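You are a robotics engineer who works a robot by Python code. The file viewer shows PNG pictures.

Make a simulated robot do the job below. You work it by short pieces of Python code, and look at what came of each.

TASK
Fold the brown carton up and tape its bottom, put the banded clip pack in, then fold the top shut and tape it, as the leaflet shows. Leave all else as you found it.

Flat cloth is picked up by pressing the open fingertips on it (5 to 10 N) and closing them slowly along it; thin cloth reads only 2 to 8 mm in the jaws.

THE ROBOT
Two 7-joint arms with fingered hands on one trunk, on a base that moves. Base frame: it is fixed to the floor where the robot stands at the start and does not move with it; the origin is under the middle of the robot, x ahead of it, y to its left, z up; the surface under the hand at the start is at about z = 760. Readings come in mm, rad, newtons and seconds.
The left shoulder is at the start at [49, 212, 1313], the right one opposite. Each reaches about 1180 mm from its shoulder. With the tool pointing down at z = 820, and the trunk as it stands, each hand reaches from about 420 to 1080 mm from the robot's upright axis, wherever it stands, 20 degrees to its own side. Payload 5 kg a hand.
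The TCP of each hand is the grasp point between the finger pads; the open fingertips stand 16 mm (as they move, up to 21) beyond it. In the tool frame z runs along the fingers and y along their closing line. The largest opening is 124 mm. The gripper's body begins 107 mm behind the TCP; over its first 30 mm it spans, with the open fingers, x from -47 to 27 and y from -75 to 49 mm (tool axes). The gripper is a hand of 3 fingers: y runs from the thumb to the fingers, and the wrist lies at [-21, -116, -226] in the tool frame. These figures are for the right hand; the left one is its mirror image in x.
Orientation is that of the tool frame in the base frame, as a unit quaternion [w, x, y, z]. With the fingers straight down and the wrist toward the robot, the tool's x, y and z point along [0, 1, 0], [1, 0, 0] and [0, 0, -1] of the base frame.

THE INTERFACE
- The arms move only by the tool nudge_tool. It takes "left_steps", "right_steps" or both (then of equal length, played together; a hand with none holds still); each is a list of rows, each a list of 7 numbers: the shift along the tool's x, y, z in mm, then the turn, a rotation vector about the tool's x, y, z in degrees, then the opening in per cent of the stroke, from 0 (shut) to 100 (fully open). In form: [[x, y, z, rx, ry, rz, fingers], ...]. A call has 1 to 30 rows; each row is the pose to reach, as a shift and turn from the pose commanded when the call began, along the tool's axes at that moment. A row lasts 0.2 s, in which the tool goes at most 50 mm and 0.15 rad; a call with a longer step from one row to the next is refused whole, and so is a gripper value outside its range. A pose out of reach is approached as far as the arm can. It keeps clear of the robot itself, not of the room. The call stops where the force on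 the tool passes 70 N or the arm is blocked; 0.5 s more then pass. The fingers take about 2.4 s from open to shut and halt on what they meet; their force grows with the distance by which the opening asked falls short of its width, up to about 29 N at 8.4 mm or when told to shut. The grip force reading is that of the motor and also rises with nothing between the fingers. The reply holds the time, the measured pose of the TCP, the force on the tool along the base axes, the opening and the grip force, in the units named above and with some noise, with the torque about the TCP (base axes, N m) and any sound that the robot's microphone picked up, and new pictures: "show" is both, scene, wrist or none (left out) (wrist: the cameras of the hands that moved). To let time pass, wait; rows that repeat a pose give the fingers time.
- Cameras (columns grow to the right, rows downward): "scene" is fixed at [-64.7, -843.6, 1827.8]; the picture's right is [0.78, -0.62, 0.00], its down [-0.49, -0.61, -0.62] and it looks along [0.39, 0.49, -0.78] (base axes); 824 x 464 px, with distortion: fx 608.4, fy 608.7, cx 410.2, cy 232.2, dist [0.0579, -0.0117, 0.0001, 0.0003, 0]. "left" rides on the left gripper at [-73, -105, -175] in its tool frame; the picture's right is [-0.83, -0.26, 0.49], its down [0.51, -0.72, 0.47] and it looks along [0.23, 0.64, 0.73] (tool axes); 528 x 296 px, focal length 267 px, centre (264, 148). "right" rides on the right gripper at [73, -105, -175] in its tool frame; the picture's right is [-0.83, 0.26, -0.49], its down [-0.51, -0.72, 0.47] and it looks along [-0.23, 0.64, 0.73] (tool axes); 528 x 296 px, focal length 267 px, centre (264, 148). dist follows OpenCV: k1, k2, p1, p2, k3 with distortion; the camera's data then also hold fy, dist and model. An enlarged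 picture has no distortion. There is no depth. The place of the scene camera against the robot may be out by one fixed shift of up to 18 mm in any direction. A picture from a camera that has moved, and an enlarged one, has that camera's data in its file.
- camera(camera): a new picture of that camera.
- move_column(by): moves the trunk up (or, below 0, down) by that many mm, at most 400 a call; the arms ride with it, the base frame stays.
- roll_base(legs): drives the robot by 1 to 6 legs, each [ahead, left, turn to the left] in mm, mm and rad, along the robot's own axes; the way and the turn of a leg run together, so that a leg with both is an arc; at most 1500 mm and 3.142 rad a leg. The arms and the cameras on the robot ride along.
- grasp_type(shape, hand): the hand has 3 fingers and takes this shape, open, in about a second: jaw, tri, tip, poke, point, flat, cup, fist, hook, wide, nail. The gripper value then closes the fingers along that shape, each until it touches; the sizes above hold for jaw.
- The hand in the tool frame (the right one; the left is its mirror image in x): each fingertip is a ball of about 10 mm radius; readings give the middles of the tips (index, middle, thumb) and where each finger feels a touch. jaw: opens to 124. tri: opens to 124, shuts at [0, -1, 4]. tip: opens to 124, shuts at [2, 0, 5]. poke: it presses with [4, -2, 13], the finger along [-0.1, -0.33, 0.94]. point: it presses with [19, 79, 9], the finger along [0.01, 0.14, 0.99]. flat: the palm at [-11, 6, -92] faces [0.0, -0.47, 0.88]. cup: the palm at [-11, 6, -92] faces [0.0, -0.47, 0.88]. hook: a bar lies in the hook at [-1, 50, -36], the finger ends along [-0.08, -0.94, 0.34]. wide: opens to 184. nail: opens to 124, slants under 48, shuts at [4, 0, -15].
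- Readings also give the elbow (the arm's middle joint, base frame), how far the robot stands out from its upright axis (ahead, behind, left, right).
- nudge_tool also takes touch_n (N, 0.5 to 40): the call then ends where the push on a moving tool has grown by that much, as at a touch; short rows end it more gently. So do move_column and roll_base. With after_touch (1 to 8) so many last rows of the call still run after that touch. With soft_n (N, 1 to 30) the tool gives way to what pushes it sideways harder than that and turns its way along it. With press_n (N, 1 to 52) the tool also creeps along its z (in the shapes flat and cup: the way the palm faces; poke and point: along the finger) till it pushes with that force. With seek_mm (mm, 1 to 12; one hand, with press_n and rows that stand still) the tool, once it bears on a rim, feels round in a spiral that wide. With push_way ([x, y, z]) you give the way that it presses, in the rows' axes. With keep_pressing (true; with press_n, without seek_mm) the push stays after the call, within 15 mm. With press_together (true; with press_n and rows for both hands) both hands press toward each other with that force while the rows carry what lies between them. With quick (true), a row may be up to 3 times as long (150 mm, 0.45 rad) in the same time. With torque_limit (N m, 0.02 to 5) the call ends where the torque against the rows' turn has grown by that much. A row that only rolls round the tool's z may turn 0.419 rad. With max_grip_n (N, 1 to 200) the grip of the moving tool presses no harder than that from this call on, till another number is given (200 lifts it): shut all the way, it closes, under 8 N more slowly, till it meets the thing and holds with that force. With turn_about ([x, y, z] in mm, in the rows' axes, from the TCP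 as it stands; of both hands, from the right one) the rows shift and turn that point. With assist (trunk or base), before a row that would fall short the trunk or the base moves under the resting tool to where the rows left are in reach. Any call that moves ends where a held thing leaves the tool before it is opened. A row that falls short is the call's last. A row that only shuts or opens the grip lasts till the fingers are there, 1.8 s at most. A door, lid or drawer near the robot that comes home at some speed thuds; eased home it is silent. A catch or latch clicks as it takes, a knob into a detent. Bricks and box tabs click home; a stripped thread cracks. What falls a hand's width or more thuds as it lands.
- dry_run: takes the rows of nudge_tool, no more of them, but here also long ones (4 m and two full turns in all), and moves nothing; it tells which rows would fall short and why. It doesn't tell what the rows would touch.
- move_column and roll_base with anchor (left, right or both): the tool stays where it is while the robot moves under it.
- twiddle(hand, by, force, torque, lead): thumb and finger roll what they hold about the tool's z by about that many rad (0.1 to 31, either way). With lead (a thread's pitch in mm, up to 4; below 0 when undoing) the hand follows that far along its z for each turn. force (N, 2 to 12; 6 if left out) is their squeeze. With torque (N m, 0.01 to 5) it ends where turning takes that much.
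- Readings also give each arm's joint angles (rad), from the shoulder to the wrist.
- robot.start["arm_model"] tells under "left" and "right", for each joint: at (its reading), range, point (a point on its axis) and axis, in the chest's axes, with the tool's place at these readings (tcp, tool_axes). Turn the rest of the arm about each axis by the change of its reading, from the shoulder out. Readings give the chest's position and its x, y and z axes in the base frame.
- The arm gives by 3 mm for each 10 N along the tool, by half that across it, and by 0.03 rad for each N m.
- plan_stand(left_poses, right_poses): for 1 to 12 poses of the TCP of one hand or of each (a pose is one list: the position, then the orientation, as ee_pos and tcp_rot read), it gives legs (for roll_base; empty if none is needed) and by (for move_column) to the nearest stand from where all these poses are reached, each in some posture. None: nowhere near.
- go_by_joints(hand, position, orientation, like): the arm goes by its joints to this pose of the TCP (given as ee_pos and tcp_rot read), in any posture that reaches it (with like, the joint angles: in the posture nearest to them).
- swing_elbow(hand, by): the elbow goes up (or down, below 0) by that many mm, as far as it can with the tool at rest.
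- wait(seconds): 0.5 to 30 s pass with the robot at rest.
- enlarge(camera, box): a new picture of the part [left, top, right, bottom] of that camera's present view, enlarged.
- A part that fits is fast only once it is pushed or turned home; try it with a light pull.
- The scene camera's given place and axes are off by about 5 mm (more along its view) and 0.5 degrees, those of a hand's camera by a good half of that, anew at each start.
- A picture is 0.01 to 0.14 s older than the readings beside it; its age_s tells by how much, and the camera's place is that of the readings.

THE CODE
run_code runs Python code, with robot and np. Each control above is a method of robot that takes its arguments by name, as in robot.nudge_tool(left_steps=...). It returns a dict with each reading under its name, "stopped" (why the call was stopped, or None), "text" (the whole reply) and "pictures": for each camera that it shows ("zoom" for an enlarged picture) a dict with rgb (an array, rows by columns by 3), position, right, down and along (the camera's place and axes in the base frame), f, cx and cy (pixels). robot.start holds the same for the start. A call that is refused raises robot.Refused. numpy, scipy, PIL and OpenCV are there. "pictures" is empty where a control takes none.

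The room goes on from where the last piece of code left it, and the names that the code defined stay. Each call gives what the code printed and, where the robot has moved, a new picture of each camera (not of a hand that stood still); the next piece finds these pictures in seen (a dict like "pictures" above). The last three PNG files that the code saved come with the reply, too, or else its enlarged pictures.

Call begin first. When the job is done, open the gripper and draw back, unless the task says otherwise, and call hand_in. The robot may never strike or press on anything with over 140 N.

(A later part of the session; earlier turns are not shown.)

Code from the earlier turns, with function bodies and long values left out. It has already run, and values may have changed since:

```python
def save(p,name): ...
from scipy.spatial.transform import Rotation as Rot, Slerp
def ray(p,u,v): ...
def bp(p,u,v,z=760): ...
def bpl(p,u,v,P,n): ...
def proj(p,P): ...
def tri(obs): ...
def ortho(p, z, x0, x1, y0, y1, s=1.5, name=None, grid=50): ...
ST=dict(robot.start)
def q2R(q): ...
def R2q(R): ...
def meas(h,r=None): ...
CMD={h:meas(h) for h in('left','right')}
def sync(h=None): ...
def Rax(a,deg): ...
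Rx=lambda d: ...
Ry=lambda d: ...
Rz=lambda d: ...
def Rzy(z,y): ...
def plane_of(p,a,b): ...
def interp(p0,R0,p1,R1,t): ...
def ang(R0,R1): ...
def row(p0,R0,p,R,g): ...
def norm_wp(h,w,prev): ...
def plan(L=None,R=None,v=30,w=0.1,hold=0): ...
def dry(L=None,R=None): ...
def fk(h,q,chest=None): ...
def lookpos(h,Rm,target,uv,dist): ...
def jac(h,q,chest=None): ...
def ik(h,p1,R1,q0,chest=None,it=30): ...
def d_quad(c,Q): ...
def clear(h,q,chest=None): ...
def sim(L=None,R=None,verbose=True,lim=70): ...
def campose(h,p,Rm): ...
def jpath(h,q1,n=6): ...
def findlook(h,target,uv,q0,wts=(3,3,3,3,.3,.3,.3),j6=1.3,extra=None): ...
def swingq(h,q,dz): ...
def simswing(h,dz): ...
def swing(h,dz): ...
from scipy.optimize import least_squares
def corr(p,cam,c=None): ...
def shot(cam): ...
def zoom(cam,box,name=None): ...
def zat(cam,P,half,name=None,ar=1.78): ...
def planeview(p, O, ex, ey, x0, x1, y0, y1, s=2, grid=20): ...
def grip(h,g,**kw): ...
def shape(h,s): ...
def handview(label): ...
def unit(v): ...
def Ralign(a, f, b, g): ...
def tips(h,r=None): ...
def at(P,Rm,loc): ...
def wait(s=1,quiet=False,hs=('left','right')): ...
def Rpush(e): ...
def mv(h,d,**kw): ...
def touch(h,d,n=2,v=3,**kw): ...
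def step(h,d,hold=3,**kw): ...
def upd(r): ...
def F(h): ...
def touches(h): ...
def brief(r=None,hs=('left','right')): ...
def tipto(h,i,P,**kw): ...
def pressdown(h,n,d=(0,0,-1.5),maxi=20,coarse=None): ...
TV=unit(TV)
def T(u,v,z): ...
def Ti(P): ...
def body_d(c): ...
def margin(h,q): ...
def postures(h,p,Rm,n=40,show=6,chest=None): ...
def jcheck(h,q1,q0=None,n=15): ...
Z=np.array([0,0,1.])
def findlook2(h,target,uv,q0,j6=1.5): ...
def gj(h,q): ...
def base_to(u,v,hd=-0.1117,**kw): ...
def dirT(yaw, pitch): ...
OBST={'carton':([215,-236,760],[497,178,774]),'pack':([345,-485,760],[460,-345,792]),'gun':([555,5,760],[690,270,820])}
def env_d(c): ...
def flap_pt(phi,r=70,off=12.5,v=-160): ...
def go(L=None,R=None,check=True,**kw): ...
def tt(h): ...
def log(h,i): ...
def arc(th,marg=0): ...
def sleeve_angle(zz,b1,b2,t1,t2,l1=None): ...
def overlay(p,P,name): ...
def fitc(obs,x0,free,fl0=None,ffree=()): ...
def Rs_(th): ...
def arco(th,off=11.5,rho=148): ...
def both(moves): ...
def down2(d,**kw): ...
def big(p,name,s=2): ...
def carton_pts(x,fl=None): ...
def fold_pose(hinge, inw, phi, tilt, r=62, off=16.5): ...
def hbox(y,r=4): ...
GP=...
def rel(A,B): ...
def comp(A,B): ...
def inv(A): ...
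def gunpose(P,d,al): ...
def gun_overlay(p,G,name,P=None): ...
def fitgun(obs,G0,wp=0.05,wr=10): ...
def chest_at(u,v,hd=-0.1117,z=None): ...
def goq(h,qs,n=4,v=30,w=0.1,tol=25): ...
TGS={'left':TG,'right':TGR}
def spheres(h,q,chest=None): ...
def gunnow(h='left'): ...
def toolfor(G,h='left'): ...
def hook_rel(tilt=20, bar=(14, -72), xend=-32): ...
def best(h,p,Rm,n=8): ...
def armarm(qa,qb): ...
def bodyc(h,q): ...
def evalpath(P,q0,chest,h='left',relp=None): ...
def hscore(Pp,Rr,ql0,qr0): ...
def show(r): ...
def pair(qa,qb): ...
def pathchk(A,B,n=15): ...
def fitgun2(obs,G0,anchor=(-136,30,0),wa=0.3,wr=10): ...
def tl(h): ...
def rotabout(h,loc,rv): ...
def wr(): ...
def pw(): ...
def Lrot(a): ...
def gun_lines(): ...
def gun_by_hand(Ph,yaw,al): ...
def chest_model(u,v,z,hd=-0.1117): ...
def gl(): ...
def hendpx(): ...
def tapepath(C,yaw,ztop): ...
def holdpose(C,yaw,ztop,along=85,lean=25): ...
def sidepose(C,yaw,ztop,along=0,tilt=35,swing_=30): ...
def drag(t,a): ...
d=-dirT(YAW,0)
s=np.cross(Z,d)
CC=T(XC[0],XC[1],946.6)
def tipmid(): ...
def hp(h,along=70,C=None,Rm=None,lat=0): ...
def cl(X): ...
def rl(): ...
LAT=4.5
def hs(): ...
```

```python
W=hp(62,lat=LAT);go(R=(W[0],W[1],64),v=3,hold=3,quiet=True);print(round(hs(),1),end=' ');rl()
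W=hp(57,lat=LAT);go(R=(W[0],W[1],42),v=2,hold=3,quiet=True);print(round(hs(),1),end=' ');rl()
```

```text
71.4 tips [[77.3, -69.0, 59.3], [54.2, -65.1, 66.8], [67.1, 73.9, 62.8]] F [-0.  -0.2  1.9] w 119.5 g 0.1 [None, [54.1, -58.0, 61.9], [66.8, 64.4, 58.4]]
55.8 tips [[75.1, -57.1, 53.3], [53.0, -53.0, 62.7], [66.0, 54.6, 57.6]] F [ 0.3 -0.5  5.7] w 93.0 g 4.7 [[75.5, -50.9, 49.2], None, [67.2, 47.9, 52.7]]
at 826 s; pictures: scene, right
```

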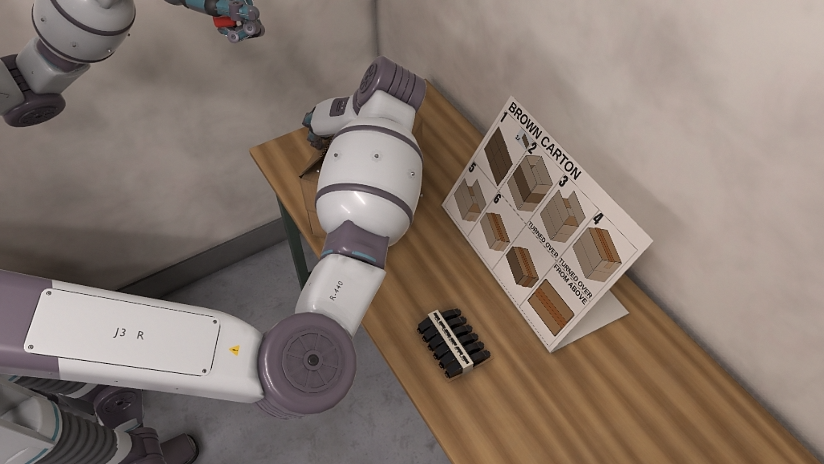

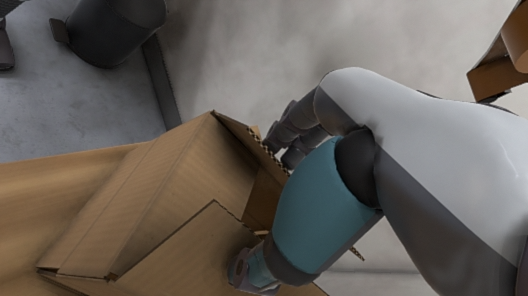

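```python
for i in range(4):
    w=ST['right_width'];h0=np.interp(hs(),[26,28,34,40,47.7,56,67],[30,33,42,49,55,60,66])
    W=hp(h0,lat=LAT);go(R=(W[0],W[1],(w+4)/1.84),v=3,hold=1,quiet=True)
    W=hp(h0-6,lat=LAT);go(R=(W[0],W[1],max(w-24,40)/1.84),v=3,hold=3,quiet=True);print(round(hs(),1),end=' ');rl()
    if hs()<36 or np.linalg.norm(F('right'))>14: break
```

```text
57.0 tips [[77.2, -55.8, 52.3], [55.0, -49.6, 62.0], [68.4, 58.1, 56.4]] F [-0.5 -0.3  8.5] w 92.7 g 5.1 [[76.4, -50.0, 46.8], [55.1, -41.4, 56.7], [68.1, 51.6, 49.6]]
59.0 tips [[76.2, -57.2, 52.3], [54.7, -50.1, 62.0], [67.8, 60.9, 56.7]] F [-0.5 -0.1  7.4] w 95.6 g 4.8 [[76.5, -51.6, 47.7], [54.7, -44.5, 57.5], [67.8, 52.6, 51.0]]
59.7 tips [[75.1, -60.2, 51.4], [52.5, -51.7, 62.6], [65.7, 59.3, 57.1]] F [0.1 0.5 7.2] w 96.9 g 4.6 [[74.7, -53.3, 47.7], [52.7, -45.5, 57.6], [66.1, 52.5, 51.9]]
56.8 tips [[75.0, -55.8, 54.3], [53.1, -49.9, 63.8], [66.9, 57.8, 59.2]] F [ 0.8 -0.6  8.4] w 95.2 g 5.5 [[74.9, -50.3, 48.3], None, [67.8, 50.9, 53.4]]
at 836 s; pictures: scene, right
```

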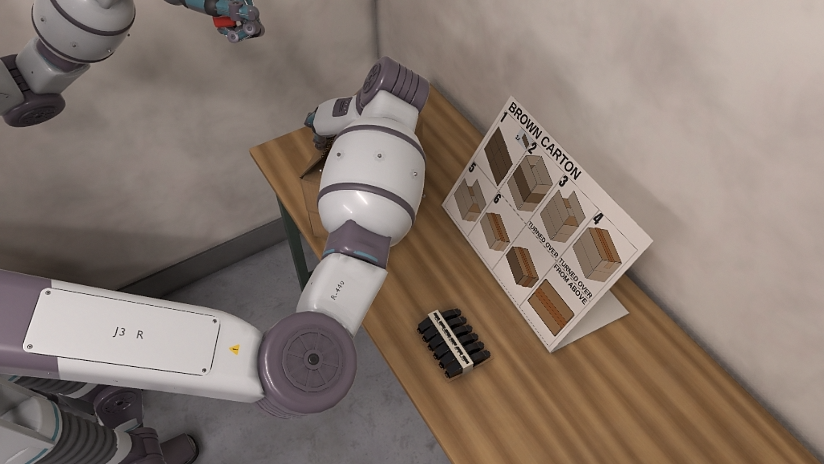

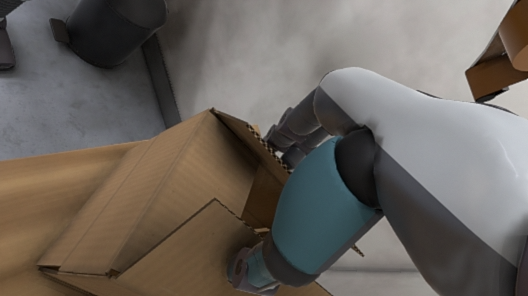

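```python
for h in(48,42,36,30,24,19,14):
    W=hp(h,lat=3);go(R=(W[0],W[1]),v=3,hold=2,quiet=True);print(round(hs(),1),end=' ');rl()
    if np.linalg.norm(F('right'))>24: break
```

```text
56.8 tips [[76.1, -57.7, 47.1], [54.2, -51.7, 56.5], [68.2, 56.0, 51.8]] F [-0.9 -0.2 10.4] w 95.2 g 4.6 [[74.9, -51.5, 41.2], None, [67.8, 50.2, 44.5]]
57.1 tips [[75.8, -57.4, 41.8], [55.0, -51.3, 51.9], [67.5, 56.9, 47.3]] F [-0.1 -0.2 12.8] w 95.1 g 5.3 [[76.0, -53.3, 37.3], None, [67.8, 50.4, 41.0]]
57.1 tips [[75.2, -57.7, 38.2], [54.4, -51.7, 48.3], [66.9, 56.6, 43.5]] F [ 0.4 -0.1 14.5] w 94.8 g 5.2 [[75.1, -52.8, 33.4], None, [67.9, 50.6, 37.1]]
56.8 tips [[77.1, -57.0, 32.3], [56.3, -51.0, 42.4], [68.6, 56.6, 38.1]] F [-0.7 -0.4 16.1] w 94.3 g 5.1 [[76.3, -52.4, 26.7], None, [67.7, 50.7, 30.3]]
55.6 tips [[76.5, -56.4, 28.2], [55.9, -51.4, 38.3], [67.2, 54.9, 34.3]] F [-0.5  0.  18.6] w 94.0 g 4.9 [[76.4, -53.7, 22.3], None, [68.4, 51.5, 27.1]]
54.2 tips [[76.9, -55.1, 21.4], [56.8, -47.9, 32.1], [69.1, 53.3, 27.8]] F [-0.5  0.4 18.8] w 90.3 g 11.3 [[77.6, -52.2, 14.2], None, [68.2, 56.2, 16.6]]
39.8 tips [[77.2, -45.3, 19.0], [57.4, -35.9, 27.8], [70.2, 34.5, 22.6]] F [-0.3 -1.7 17.3] w 61.3 g 5.8 [[77.1, -50.1, 6.6], None, [69.8, 38.2, 7.6]]
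at 844 s; pictures: scene, right
```

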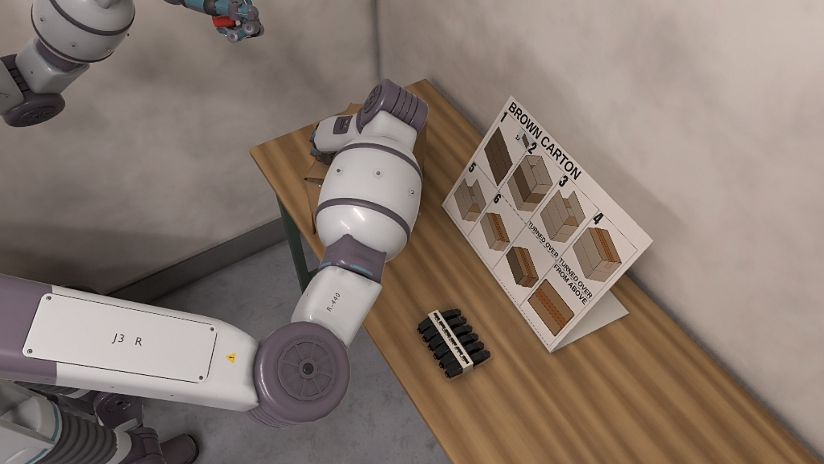

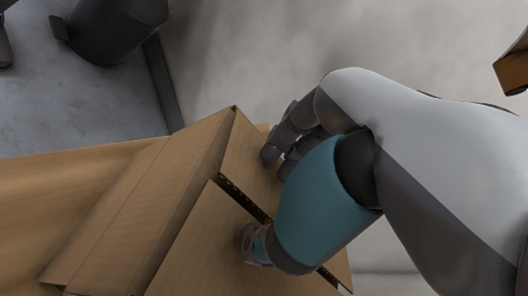

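```python
go(R=(None,None,ST['right_width']/1.84),hold=2,quiet=True);rl()
for i in range(3):
    step('right',-Z*2,hold=2);rl()
    if F('right')[2]>22: break
zr=zoom('right',[60,80,400,272],'a.png');zl=zoom('left',[100,150,360,296],'b.png');zs=zat('scene',CC,70,'c.png')
```

```text
tips [[77.7, -43.8, 17.9], [57.0, -34.2, 25.4], [71.0, 42.7, 20.5]] F [-0.6 -2.6 15.4] w 63.9 g 11.2 [[77.9, -48.6, 6.6], None, [69.3, 47.7, 7.5]]
tips [[77.2, -41.9, 16.5], [57.1, -34.0, 24.1], [69.9, 42.3, 20.2]] F [ 0.5 -2.9 14.9] w 62.0 g 2.3 [[78.4, -45.1, 4.3], None, [69.1, 47.1, 6.7]]
tips [[76.3, -42.5, 14.2], [56.6, -36.1, 22.8], [69.4, 43.5, 18.3]] F [-0.9 -2.3 14.9] w 62.0 g 2.0 [[76.4, -46.4, 3.0], None, [69.0, 45.5, 3.8]]
tips [[76.8, -42.2, 14.1], [56.3, -34.0, 22.4], [70.9, 41.3, 17.4]] F [-0.3 -1.8 15.9] w 61.5 g 1.3 [[76.6, -45.3, 2.2], None, [69.3, 46.6, 2.9]]
at 848 s; pictures: scene, right, a.png, b.png, c.png
```

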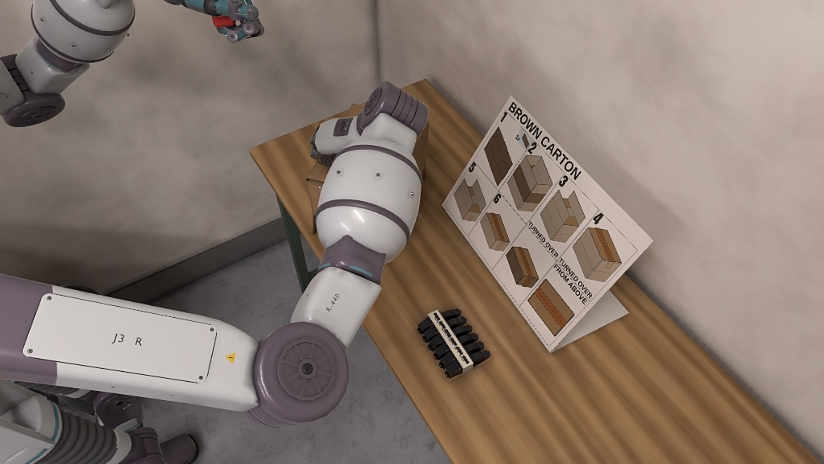

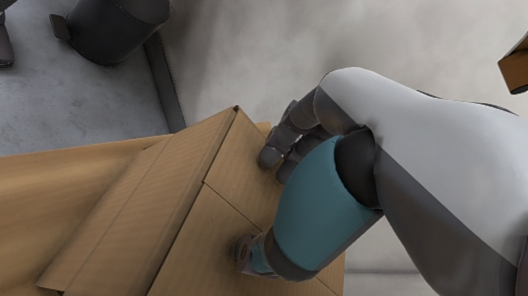

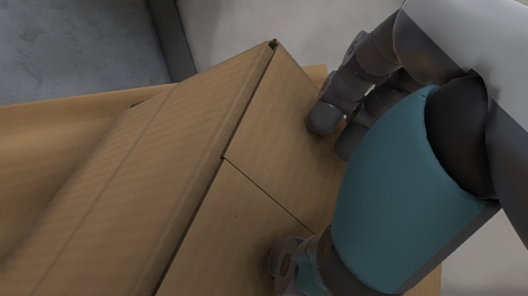

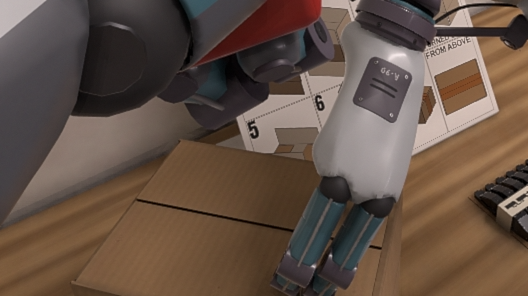

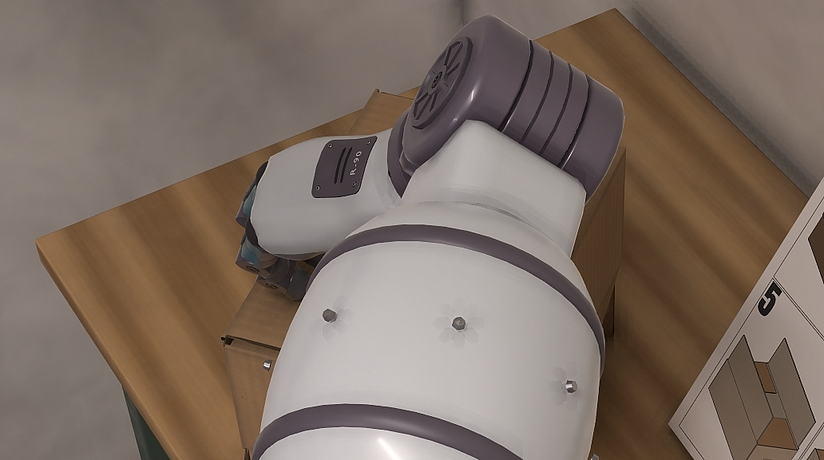

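```python
for nm,p,u,v in(('r near seam',zr,222,158),('r seam',zr,312,233),('r near-left',zr,273,42),('l far seam',zl,138,200),('l near seam',zl,383,247),('l far-right',zl,181,140),('l far-left',zl,73,279),('s near-left',zs,223,340),('s far-left',zs,377,91),('s far-right',zs,627,148)):
    print(nm,cl(bp(p,u,v,950.5)))
print(cl(tri([(zr,222,158),(zl,383,247)])[0]),tri([(zr,222,158),(zl,383,247)])[1]);print(cl(tri([(zr,273,42),(zs,223,340)])[0]),cl(tri([(zl,73,279),(zs,377,91)])[0]),cl(tri([(zl,181,140),(zs,627,148)])[0]))
```

```text
r near seam [121.6  17.3   3.9]
r seam [51.7 16.7  3.9]
r near-left [125.4 -63.8   3.9]
l far seam [-115.3    7.7    3.9]
l near seam [117.6   9.7   3.9]
l far-right [-117.2   92.1    3.9]
l far-left [-120.1  -77.3    3.9]
s near-left [128.8 -69.6   3.9]
s far-left [-110.9  -70.8    3.9]
s far-right [-113.   103.2    3.9]
[117.6  13.7  -1.7] [0.8, 0.8]
[120.5 -74.9  -5.7] [-122.2  -74.8   -3.1] [-123.   100.4   -4.7]
at 848 s; pictures: none, as the robot has not moved
```

```python
def rotworld(h,c,axis,deg):
    p,Rm=CMD[h];Rr=Rot.from_rotvec(unit(axis)*np.radians(deg)).as_matrix();return (c+Rr@(p-c),Rr@Rm)
tp=tips('right');c=(tp[0]+tp[2])/2-Z*4
Wt=rotworld('right',c,s,18);print(cl(CC+Wt[1][:,2]*100));sim(R=Wt)
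for i in range(3):
    go(R=rotworld('right',c,s,6),w=0.03,hold=2,quiet=True);rl()
    if not 9<F('right')[2]<24: break
zs=zat('scene',CC,70,'a.png')
```

```text
[-64.3   0.  -76.6]
right rows 4 err 0.0 q [ 0.94  0.61 -0.93  1.66  1.63 -1.07 -1.82] elbow [ -29. -539. 1102.] {}
tips [[77.5, -41.8, 13.2], [57.9, -33.6, 23.5], [70.6, 43.2, 15.2]] F [ 2.1 -1.9 15.1] w 61.5 g 3.2 [[77.3, -45.6, 1.7], None, [69.3, 47.2, 2.1]]
tips [[80.1, -42.9, 13.6], [60.4, -34.0, 25.4], [73.3, 42.1, 17.2]] F [ 4.9 -1.6 17.1] w 61.8 g 3.5 [[77.7, -47.2, 1.7], None, [70.1, 47.6, 3.8]]
tips [[78.4, -42.7, 11.6], [62.2, -34.3, 27.0], [72.6, 42.4, 16.6]] F [ 5.3 -1.8 16.1] w 62.2 g 1.9 [[75.0, -47.2, 0.8], None, [67.6, 46.7, 3.9]]
at 853 s; pictures: scene, right, a.png
```

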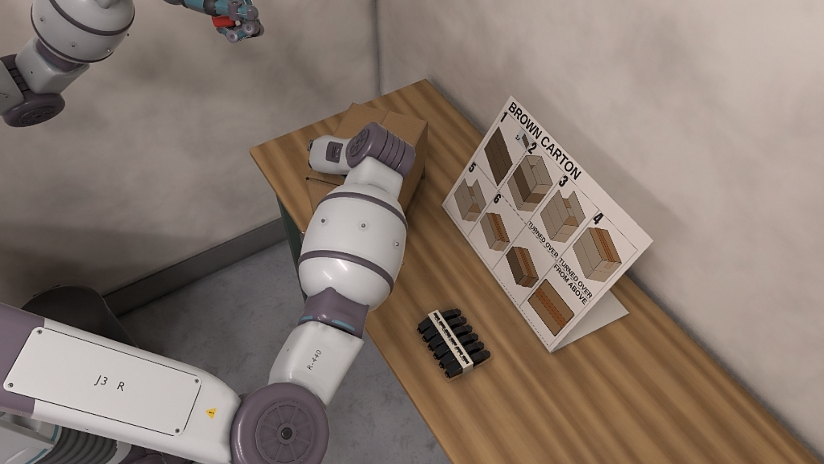

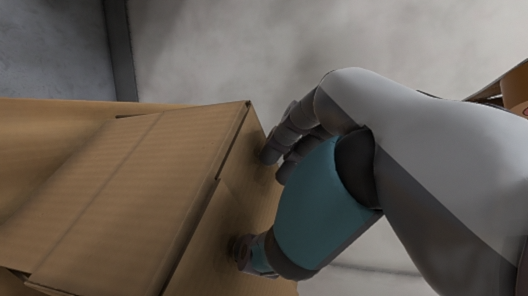

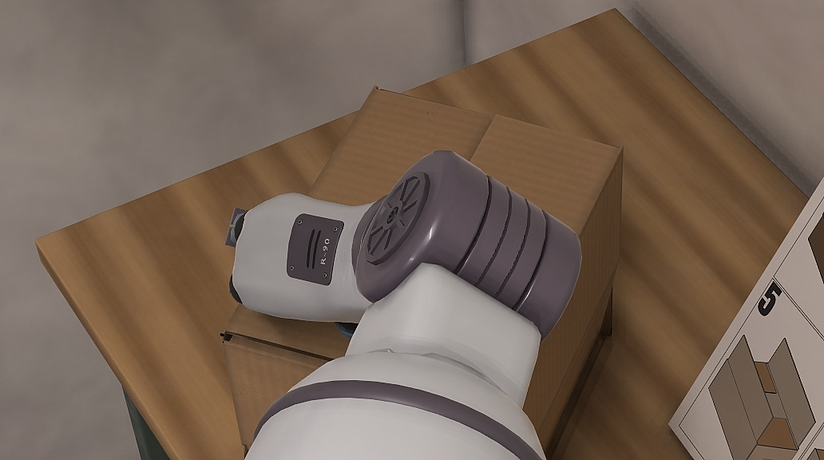

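```python
step('right',d*1.0,hold=2);rl()
print('far seam',cl(bp(zs,496,114,949.5)),cl(bp(zs,377,90,949.5)),cl(bp(zs,624,148,949.5)))
SEAM=14.;ZT=3.
def GPc(a,h,al,lat=None): return gunpose(CC+d*a+s*(SEAM if lat is None else lat)+Z*h,d,al)
OBST['carton']=([330,-100,760],[560,80,950])
Ws=[toolfor(GPc(-120,150,55,lat=-90)),toolfor(GPc(-170,70,85,lat=-10)),toolfor(GPc(-165,30,95))]
Q=sim(L=Ws,R=(CMD['right'][0]+TV*0.1,),lim=120)
```

```text
tips [[78.5, -43.4, 12.7], [62.4, -34.3, 25.0], [72.5, 42.6, 16.5]] F [ 4.  -2.7 15. ] w 62.2 g 2.7 [[74.8, -47.0, 1.3], None, [67.7, 46.9, 2.8]]
far seam [-116.8   11.3    2.9] [-113.   -71.7    2.9] [-113.4  101.     2.9]
left rows 19 err 0.0 q [ 1.03  0.19 -0.11  0.92  2.04 -1.39  0.36] elbow [ 134.  210. 1104.] {'carton': (10, 'roller', 18)}
right rows 19 err 0.2 q [ 0.94  0.62 -0.94  1.66  1.63 -1.06 -1.82] elbow [ -28. -541. 1104.] {'carton': (-8, 'tip', 0)}
arm-arm (195, 'roller', 'tip', 9)
at 854 s; pictures: scene
```

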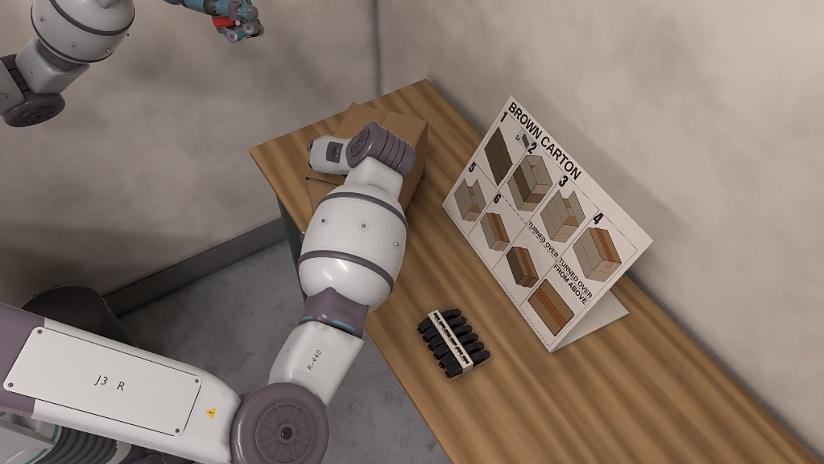

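```python
Ws=[toolfor(GPc(-120,160,55,lat=-90)),toolfor(GPc(-175,90,85,lat=-10)),toolfor(GPc(-175,45,95))]
go(L=Ws,v=20,w=0.06,hold=2,quiet=True);gl();rl()
G=gunnow('left');print(cl(G[0]))
zs=zat('scene',G[0]+Z*50,62);gun_overlay(zs,G,'a.png');save(zs,'b.png')
pr=shot('right');gun_overlay(pr,G,'c.png')
```

```text
w 1.6 g 29.0 F [ 0.1  0.2 -4.3] Tt [-0.02 -0.47 -0.02] [[-12.5, -5.5, -64.5], [11.7, -2.1, -72.4], [-31.6, -2.6, -79.3]] q [ 1.06  0.19 -0.09  0.89  2.02 -1.41  0.36]
tips [[77.5, -43.4, 12.8], [61.4, -34.3, 25.0], [71.6, 42.6, 16.6]] F [ 3.4 -2.3 15.1] w 62.2 g 2.5 [[74.0, -48.1, 1.6], None, [67.1, 46.3, 3.9]]
[-176.2   14.2   45.2]
at 861 s; pictures: scene, left, a.png, b.png, c.png
```

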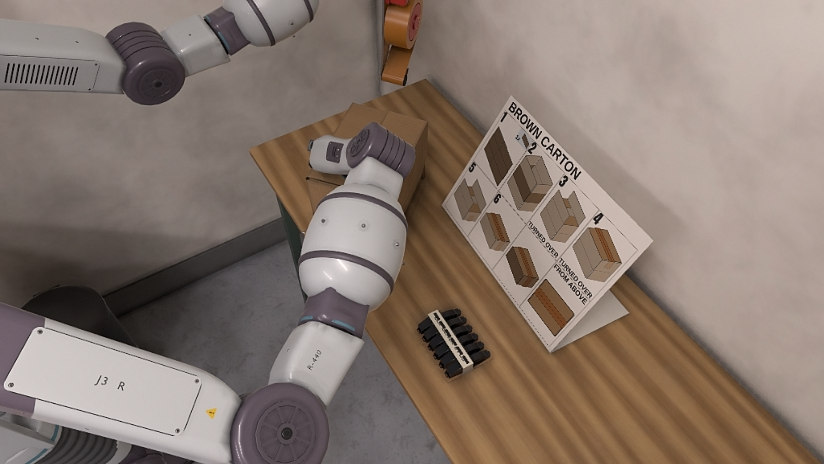

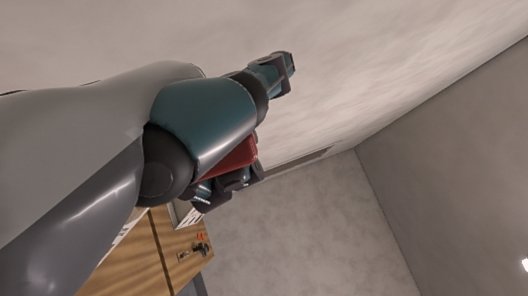

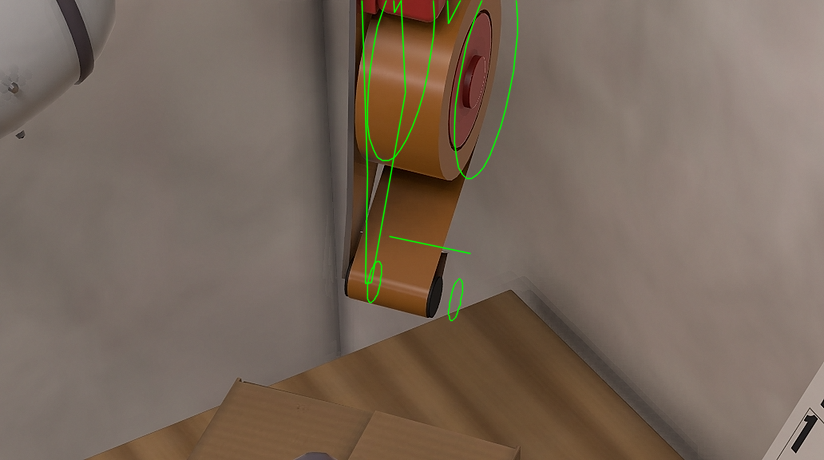

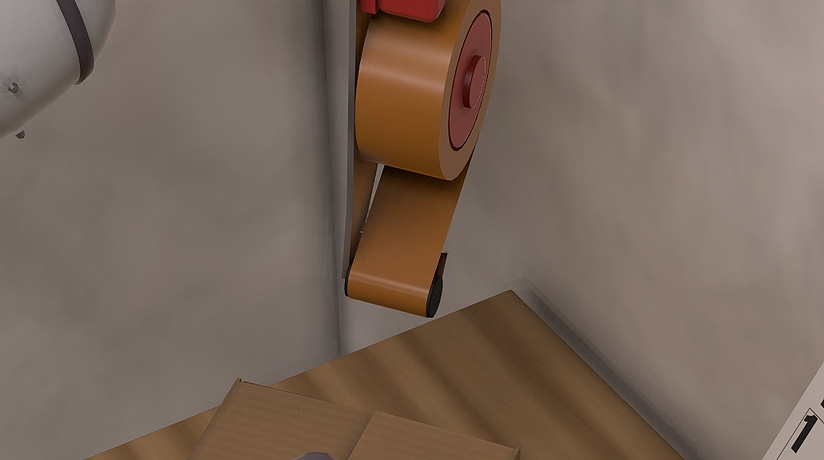

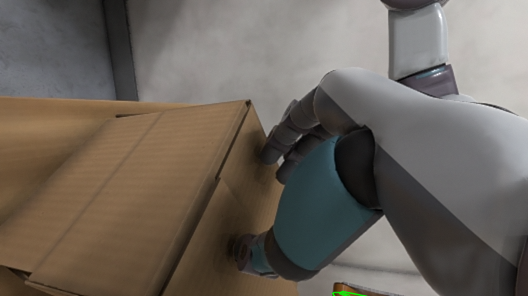

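```python
OBSG=[(meas('left'),zs,'rol',435,297),(meas('left'),zs,'hub',478,82)]
Wv=toolfor(GPc(-120,60,35,lat=-190))
Ws=[toolfor(GPc(-175,100,85,lat=-30)),toolfor(GPc(-140,90,55,lat=-130)),Wv]
sim(L=Ws,R=(CMD['right'][0]+TV*0.1,),lim=80)
go(L=Ws,v=20,w=0.06,hold=2,quiet=True);gl()
G=gunnow('left');c=G[0]+G[1]@np.array([-70,20,0.]);ML=meas('left')
zs2=zat('scene',c,45);gun_overlay(zs2,G,'a.png')
zr2=zat('right',c,60);gun_overlay(zr2,G,'b.png')
```

```text
left rows 20 err 0.0 q [ 0.36  0.48 -0.09  2.04  1.66 -1.33 -0.02] elbow [-111.  369.  966.] {'carton': (39, 'roller', 0)}
right rows 20 err 0.2 q [ 0.94  0.62 -0.94  1.66  1.63 -1.06 -1.82] elbow [ -28. -541. 1104.] {'carton': (-8, 'tip', 0)}
arm-arm (119, 'knuckle', 'knuckle', 19)
w 1.6 g 28.9 F [-0.8 -0.2 -4.5] Tt [-0.16 -0.77 -0.14] [[-11.6, -5.6, -63.5], [12.0, -3.5, -73.2], [-32.2, -0.9, -80.3]] q [ 0.37  0.49 -0.1   2.04  1.66 -1.32 -0.02]
at 866 s; pictures: scene, left, a.png, b.png
```

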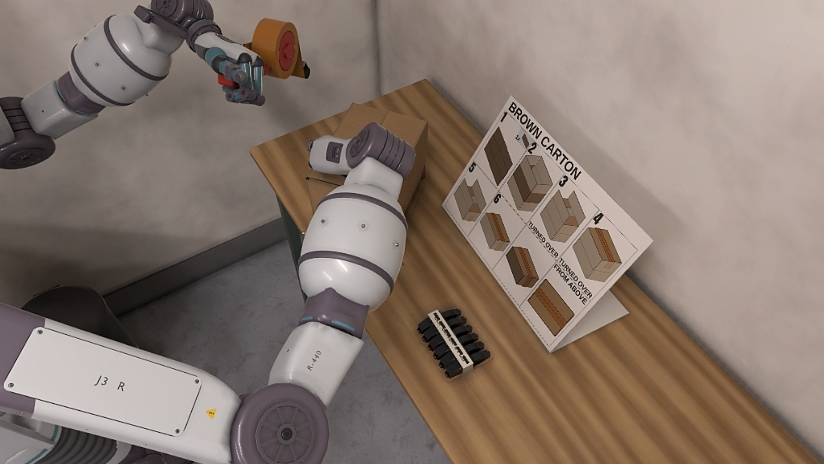

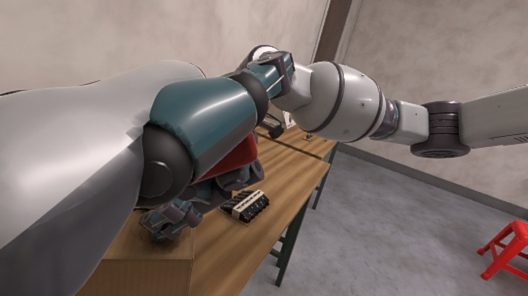

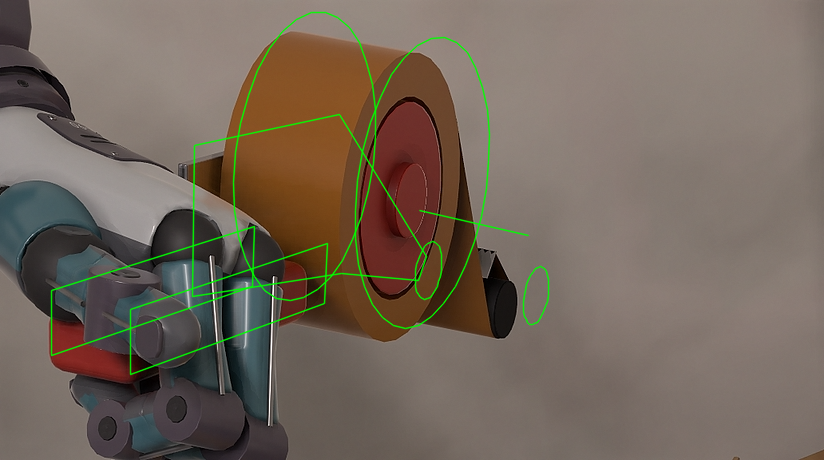

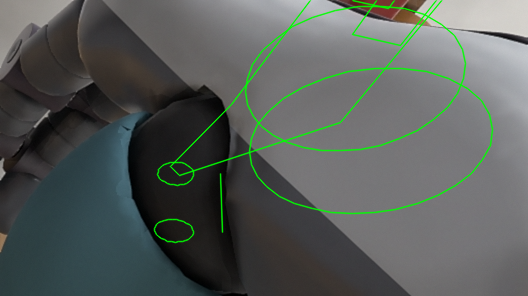

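```python
GP['face']=[-116,42,25]
def fitTG(obs,T0,wa=0.2,wr=2):
    a=np.array([-265,-10,2.])
    def G(y): Rr=Rot.from_rotvec(y[3:]).as_matrix()@T0[1];return (T0[0]+T0[1]@a+y[:3]-Rr@a,Rr)
    def f(y):
        r=[]
        for M,p,k,u,v in obs:
            g=comp(M,G(y));o,dd=ray(p,u,v);r+=list(np.cross(dd,g[0]+g[1]@np.array(GP[k] if isinstance(k,str) else k,float)-o))
        return r+list(wa*y[:3])+list(y[3:]*wr)
    s_=least_squares(f,np.zeros(6));g=G(s_.x)
    print('roller shift(gun axes)',(T0[1].T@(g[0]-T0[0])).round(1),'hand',(T0[1].T@s_.x[:3]).round(1),'rot',np.degrees(T0[1].T@s_.x[3:]).round(1),'res',np.linalg.norm(s_.fun[:-6].reshape(-1,3),axis=1).round(1));return g
OBSG=[OBSG[0],(OBSG[0][0],zs,'face',470,81),(OBSG[0][0],zs,'rolb',352,278),(ML,zs2,'rol',504,309),(ML,zs2,'face',401,197),(ML,zs2,'teeth',497,252),(ML,zs2,'prt',181,166)]
Tn=fitTG(OBSG,TGS['left'])
gun_overlay(zs,comp(OBSG[0][0],Tn),'a.png');gun_overlay(zs2,comp(ML,Tn),'b.png')
```

```text
roller shift(gun axes) [ -4.2  -9.3 -10.6] hand [-3.9 -5.4  2.9] rot [-2.2  2.8 -0.8] res [1.5 1.9 1.  1.2 1.1 1.1 1.1]
at 866 s; pictures: a.png, b.png
```

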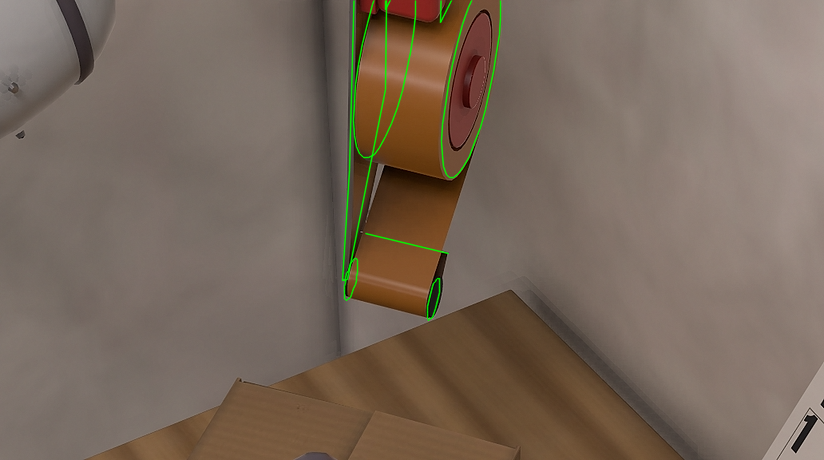

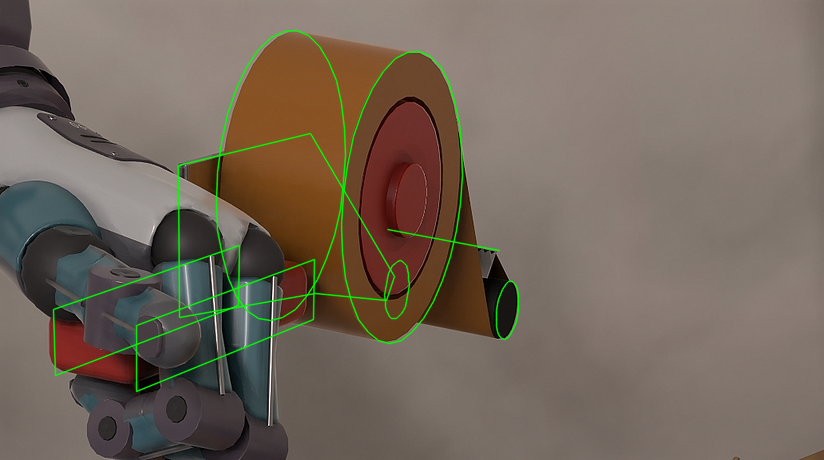

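```python
TGS['left']=Tn;SEAM=12.5
Ws=[toolfor(GPc(-150,90,55,lat=-130)),toolfor(GPc(-175,90,85,lat=-20)),toolfor(GPc(-170,30,95)),toolfor(GPc(-160,-40,95))]
OBST.pop('carton',None)
go(L=Ws,v=18,w=0.06,hold=3,quiet=True)
def FL_(): f=F('left')+[0,0,4.2];return np.array([f@d,f@s,f[2]])
def FR_(): f=F('right');return np.array([f@d,f@s,f[2]])
def tlog(tag=''):
    G=gunnow('left');al=np.degrees(np.arctan2(-G[1][2,0],-G[1][:,0]@d))
    print(tag,'rol',cl(G[0]),'al',round(al,1),'FL',FL_().round(1),'FR',FR_().round(1),'T',(meas('left')[1].T@np.array(ST['left_wrist_torque'])).round(2),'w',ST['left_width'],ST['left_grip_force'],[ST[k] for k in ST if 'sound' in k or 'heard' in k])
tlog()
A=-160
while A<-118:
    A+=4 if A<-145 else 2
    r=go(L=toolfor(GPc(A,-40,95)),hold=2,quiet=True);tlog(A)
    if FL_()[0]<-1.5: break
zs=zat('scene',CC-d*120+Z*30,55,'a.png')
```

```text
rol [-162.6   14.   -40.6] al 94.8 FL [-0.  -0.2  0.1] FR [ 2.2 -2.1 15.5] T [-0.04 -0.44 -0.07] w 1.6 28.8 []
-156 rol [-156.2   12.7  -39.8] al 94.8 FL [0.1 0.  0.2] FR [ 1.9 -2.5 15.1] T [-0.08 -0.46 -0.07] w 1.6 29.5 []
-152 rol [-152.2   13.8  -39.9] al 94.9 FL [0. 0. 0.] FR [ 2.  -2.2 15.5] T [-0.06 -0.42 -0.06] w 1.6 29.4 []
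-148 rol [-148.6   12.8  -40.8] al 94.9 FL [0.4 0.5 0.5] FR [ 2.1 -1.6 15.5] T [-0.04 -0.4  -0.1 ] w 1.6 28.6 []
-144 rol [-144.7   12.   -40. ] al 94.9 FL [0.6 0.1 0.4] FR [ 2.1 -1.7 15.3] T [-0.05 -0.41 -0.05] w 1.6 29.3 []
-142 rol [-142.6   12.8  -40.1] al 94.9 FL [0.3 0.1 0.3] FR [ 2.  -1.6 15.8] T [-0.06 -0.45 -0.04] w 1.6 29.0 []
-140 rol [-140.5   14.1  -39.4] al 95.0 FL [0.4 0.3 0.1] FR [ 2.  -1.7 15.6] T [-0.07 -0.4  -0.07] w 1.6 29.4 []
-138 rol [-138.3   13.8  -38.8] al 94.9 FL [ 0.1  0.3 -0.6] FR [ 2.2 -2.1 15.5] T [-0.09 -0.43 -0.1 ] w 1.6 29.1 []
-136 rol [-136.2   13.1  -38.2] al 94.9 FL [-0.2 -0.1  0.1] FR [ 1.9 -1.9 15.8] T [-0.06 -0.41 -0.1 ] w 1.6 28.9 []
-134 rol [-134.    13.9  -40.9] al 94.9 FL [ 0.3 -0.2 -0.1] FR [ 2.2 -1.7 15.4] T [-0.03 -0.39 -0.06] w 1.6 29.2 []
-132 rol [-131.9   14.6  -40. ] al 94.9 FL [ 0.3  0.1 -0.3] FR [ 2.  -1.7 16. ] T [-0.05 -0.44 -0.04] w 1.6 28.8 []
-130 rol [-131.6   14.8  -39.9] al 94.9 FL [ 0.2 -0.2  0.5] FR [ 1.8 -1.6 15.2] T [-0.05 -0.43 -0.05] w 1.6 28.8 []
-128 rol [-128.3   14.   -39. ] al 94.9 FL [-0.1  0.   0.1] FR [ 1.9 -1.8 15.3] T [-0.08 -0.42 -0.07] w 1.5 28.6 []
-126 rol [-128.1   12.7  -39.7] al 94.6 FL [-0.5 -0.   0.1] FR [ 1.9 -1.1 15.6] T [ 0.   -0.26 -0.01] w 1.5 28.9 []
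-124 rol [-126.2   12.3  -38.7] al 94.7 FL [-1.6  0.4  0.2] FR [ 2.3 -1.6 15.6] T [ 0.04 -0.01  0.11] w 1.5 28.6 []
at 884 s; pictures: scene, left, a.png
```

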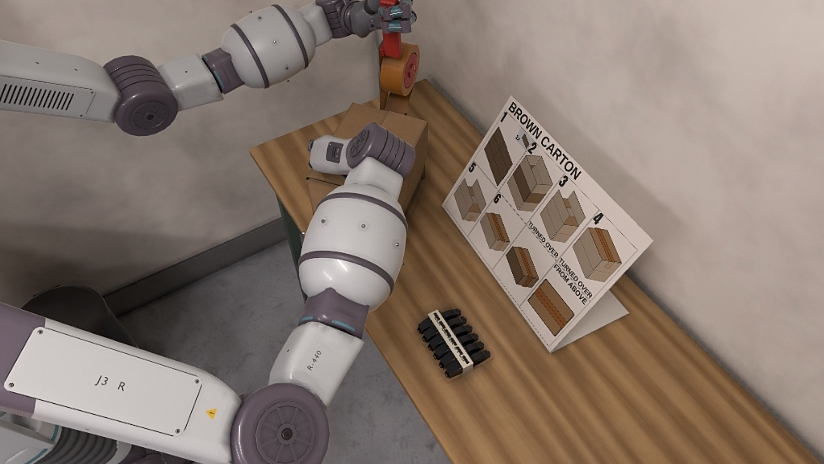

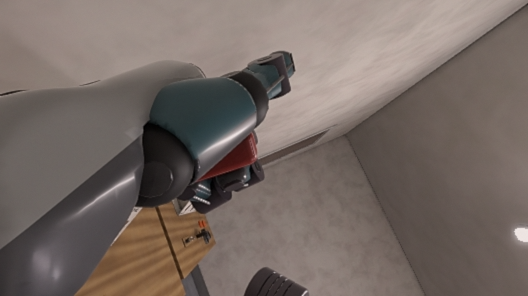

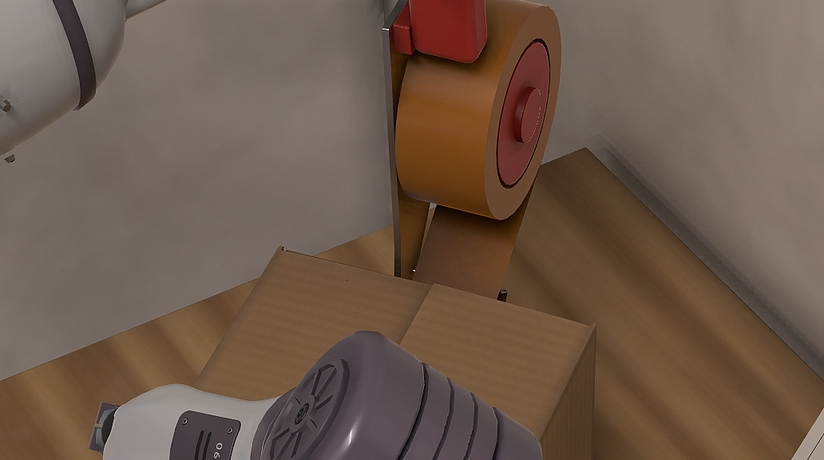

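```python
H_=-40
while FL_()[0]>-3.8 and A<-108:
    A+=2;r=go(L=toolfor(GPc(A,H_,95)),hold=2,quiet=True);tlog(A)
print(r['text'][-400:])
for i in range(3):
    H_+=3;r=go(L=toolfor(GPc(A,H_,95)),hold=2,quiet=True);tlog((A,H_))
print(r['text'][-300:])
```

```text
-122 rol [-126.1   12.5  -39.2] al 94.4 FL [-1.9  0.6  0.1] FR [ 2.3 -1.5 15.6] T [0.08 0.09 0.12] w 1.5 28.8 []
-120 rol [-126.1   13.3  -39. ] al 94.2 FL [-2.2  0.1  0.1] FR [ 2.5 -1.4 15.6] T [0.08 0.11 0.13] w 1.5 28.8 []
-118 rol [-122.3   12.   -39.3] al 94.2 FL [-2.3  0.2 -0.1] FR [ 2.2 -1.9 16. ] T [0.11 0.18 0.16] w 1.5 29.0 []
-116 rol [-122.    12.6  -38.9] al 94.1 FL [-2.8  0.2 -0.1] FR [ 2.3 -2.  16.2] T [0.12 0.28 0.17] w 1.3 29.2 []
-114 rol [-121.1   12.4  -38.7] al 94.0 FL [-3.3 -0.  -0. ] FR [ 2.8 -2.  16. ] T [0.17 0.33 0.19] w 1.3 29.2 []
-112 rol [-120.4   13.1  -37.6] al 93.7 FL [-3.9  0.4  0.2] FR [ 2.8 -2.1 15.7] T [0.2  0.42 0.25] w 1.6 29.1 []
49, -1.063, -1.819]
right_elbow: [-29.3, -543.4, 1102.3]
left joints allow a turn about the tool's z of: [0.873, -1.571]
trunk travel left (down, up): [-557.0, 6.0]
robot x, y, heading: [-291.3, -43.5, -0.103]
stands out: [889.0, 260.0, 384.0, 563.0]
chest position: [-300.4, -44.4, 1375.2]
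chest axes: [[0.9836, -0.1055, -0.146], [0.1066, 0.9943, -0.0002], [0.1452, -0.0154, 0.9893]]
stops so far: 1
(-112, -37) rol [-120.8   12.7  -35.9] al 93.7 FL [-3.4 -0.1 -0.4] FR [ 2.8 -1.8 15.9] T [0.15 0.42 0.25] w 1.6 29.2 []
(-112, -34) rol [-119.6   13.3  -32.7] al 93.7 FL [-3.  -0.2 -0.2] FR [ 2.5 -1.6 15. ] T [0.16 0.44 0.23] w 1.6 28.6 []
(-112, -31) rol [-119.6   12.4  -30.4] al 93.7 FL [-3.3  0.   0.2] FR [ 2.5 -1.8 16. ] T [0.21 0.4  0.29] w 1.6 29.1 []
of: [1.047, -1.571]
trunk travel left (down, up): [-557.0, 6.0]
robot x, y, heading: [-291.3, -43.5, -0.103]
stands out: [889.0, 260.0, 384.0, 563.0]
chest position: [-300.5, -44.4, 1375.2]
chest axes: [[0.9836, -0.1055, -0.1461], [0.1067, 0.9943, -0.0002], [0.1453, -0.0154, 0.9893]]
stops so far: 1
at 890 s; pictures: scene, left
```

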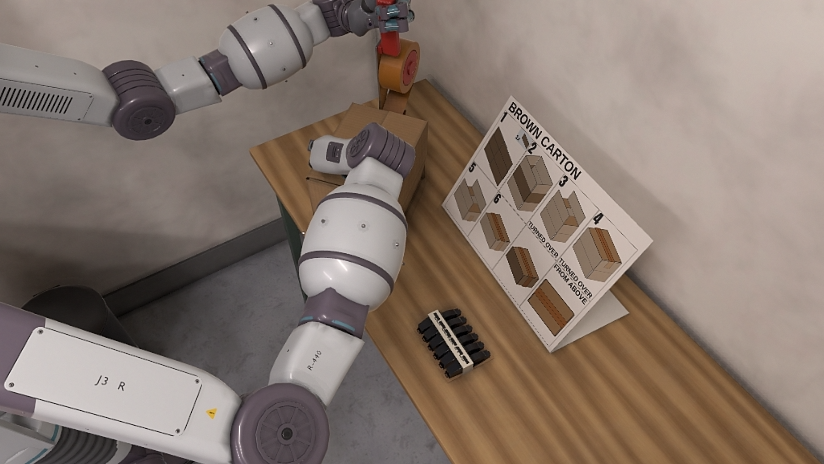

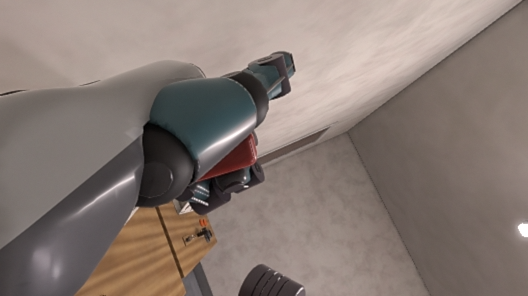

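```python
H_=-38
while FL_()[0]>-5.8 and A<-92:
    A+=3;r=go(L=toolfor(GPc(A,H_,95)),hold=2,quiet=True);tlog(A);print('   ',ST['left_touch'])
for i in range(3):
    H_+=4;r=go(L=toolfor(GPc(A,H_,95)),hold=2,quiet=True);tlog((A,H_))
zs=zat('scene',CC-d*120+Z*30,55,'a.png')
```

```text
-109 rol [-119.1   11.7  -38. ] al 93.5 FL [-3.9  0.2  0.2] FR [ 2.9 -1.8 15.6] T [0.23 0.49 0.3 ] w 1.6 29.1 ['rip']
    [[-12.0, -5.3, -64.2], [13.5, -2.8, -73.8], [-27.0, -7.6, -83.7]]
-106 rol [-117.7   12.7  -37.1] al 93.2 FL [-4.6  0.5  0.3] FR [ 3.2 -1.6 15.7] T [0.25 0.66 0.35] w 1.6 29.3 ['rip']
    [[-11.7, -5.2, -64.2], [13.5, -3.0, -74.4], [-27.3, -8.4, -85.9]]
-103 rol [-115.8   12.9  -36.1] al 92.9 FL [-5.2  0.2 -0.4] FR [ 2.6 -1.3 15.6] T [0.27 0.86 0.4 ] w 1.6 29.0 ['rip']
    [[-12.2, -6.0, -63.4], [12.8, -3.2, -74.0], [-27.4, -7.9, -84.8]]
-100 rol [-114.7   14.2  -38.2] al 92.7 FL [-5.5  0.4  0.4] FR [ 2.9 -1.4 16.2] T [0.29 0.97 0.43] w 1.6 28.8 ['rip']
    [[-11.6, -5.9, -64.4], [12.9, -3.1, -73.7], [-27.6, -7.8, -85.2]]
-97 rol [-115.5   13.3  -36.2] al 92.1 FL [-5.7  0.3  0.5] FR [ 2.5 -2.2 15.9] T [0.35 1.08 0.43] w 1.6 28.9 ['rip']
    [[-11.9, -7.1, -62.9], [13.5, -3.3, -73.5], [-26.7, -7.9, -84.5]]
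-94 rol [-113.3   13.6  -33.8] al 91.8 FL [-6.9 -0.  -0.3] FR [ 3.1 -1.6 16. ] T [0.41 1.28 0.51] w 1.6 29.4 ['rip']
    [[-12.3, -7.6, -63.5], [13.4, -3.4, -74.4], [-26.4, -8.1, -85.3]]
(-94, -34) rol [-112.1   13.4  -31.5] al 91.9 FL [-6.8  0.1 -0.5] FR [ 2.8 -1.8 15.7] T [0.34 1.26 0.48] w 1.6 28.9 ['rip']
(-94, -30) rol [-112.    13.4  -28.2] al 92.0 FL [-6.8  0.4 -0. ] FR [ 3.8 -1.7 15.9] T [0.41 1.28 0.53] w 1.6 28.9 ['rip']
(-94, -26) rol [-111.6   14.3  -24.6] al 92.1 FL [-6.8  0.2 -0.4] FR [ 3.5 -1.6 16. ] T [0.42 1.26 0.53] w 1.6 29.5 ['rip']
at 896 s; pictures: scene, left, a.png
```

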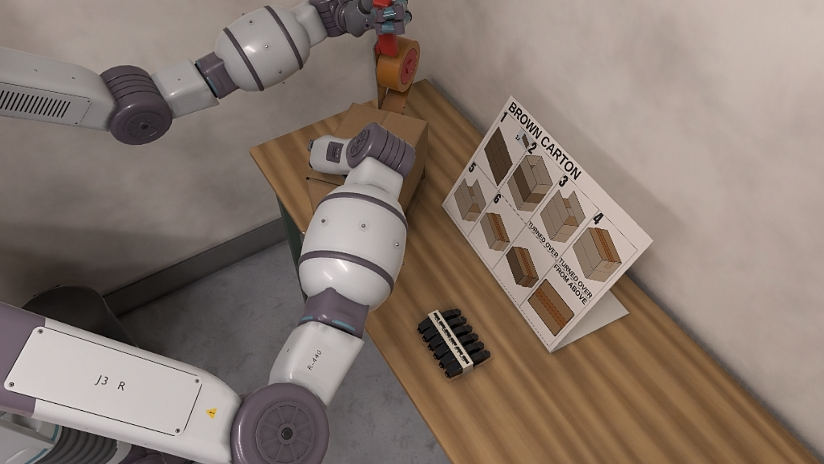

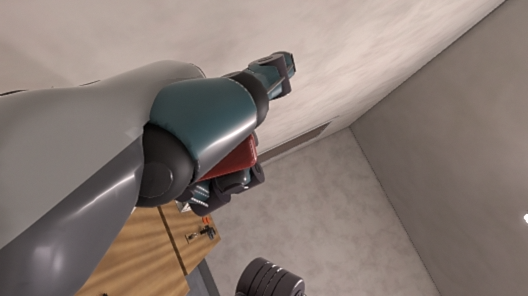

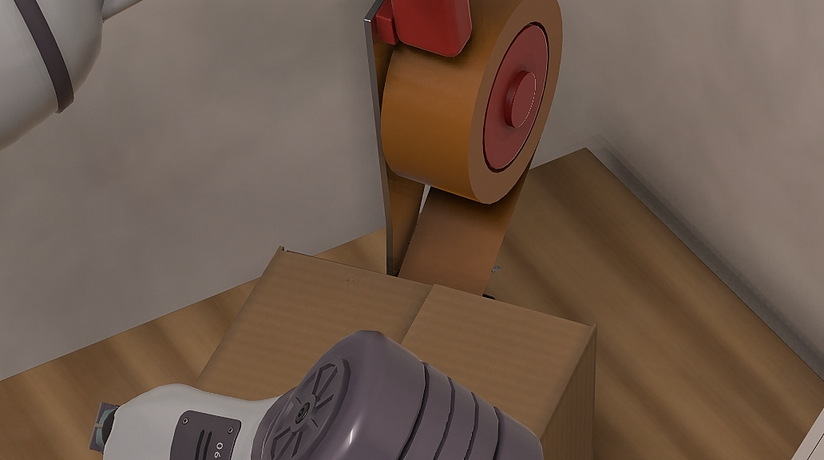

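```python
print([k for k in ST if 'sound' in k or 'heard' in k])
def upd(r):
    for k in list(ST):
        if k.endswith('mean force') or k.endswith('_touch') or 'sound' in k or 'heard' in k: ST.pop(k)
    for k,v in r.items():
        if k!='pictures': ST[k]=v
    return r
for A,H_ in((-100,-18),(-104,-10),(-107,-3),(-108,3),(-109,7),(-110,10),(-110,12)):
    r=go(L=toolfor(GPc(A,H_,95)),v=4,hold=2,quiet=True);tlog((A,H_))
    if np.linalg.norm(FL_())>10: break
zs=zat('scene',CC-d*110+Z*20,45,'a.png')
```

```text
['heard']
(-100, -18) rol [-112.5   12.1  -18.3] al 92.8 FL [-5.5  0.2 -0.1] FR [ 2.9 -1.8 15.8] T [0.27 0.93 0.35] w 1.6 29.4 []
(-104, -10) rol [-114.8   13.8   -9.8] al 93.2 FL [-4.4  0.   0.1] FR [ 2.  -1.7 15.7] T [0.2  0.69 0.3 ] w 1.6 29.3 ['rip']
(-107, -3) rol [-115.8   13.3   -2.7] al 93.5 FL [-3.7 -0.   0.2] FR [ 3.1 -1.7 15.6] T [0.16 0.46 0.26] w 1.6 29.0 []
(-108, 3) rol [-115.7   12.     4.5] al 93.7 FL [-2.2 -0.1  1. ] FR [ 2.2 -1.3 15.7] T [0.17 0.33 0.16] w 1.6 28.5 []
(-109, 7) rol [-114.7   14.7    8.7] al 94.1 FL [-2.2  0.2  1.8] FR [ 1.8 -1.5 15.4] T [0.14 0.28 0.16] w 1.6 29.1 []
(-110, 10) rol [-113.3   13.8   10.8] al 94.5 FL [-0.8  0.1  1.6] FR [ 1.8 -1.9 16.2] T [ 0.04 -0.06  0.03] w 1.6 28.8 []
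(-110, 12) rol [-113.2   14.    13.2] al 94.7 FL [-1.4 -0.1  0.3] FR [ 2.5 -1.3 15.7] T [ 0.   -0.15  0.02] w 1.6 28.7 []
at 903 s; pictures: scene, left, a.png
```

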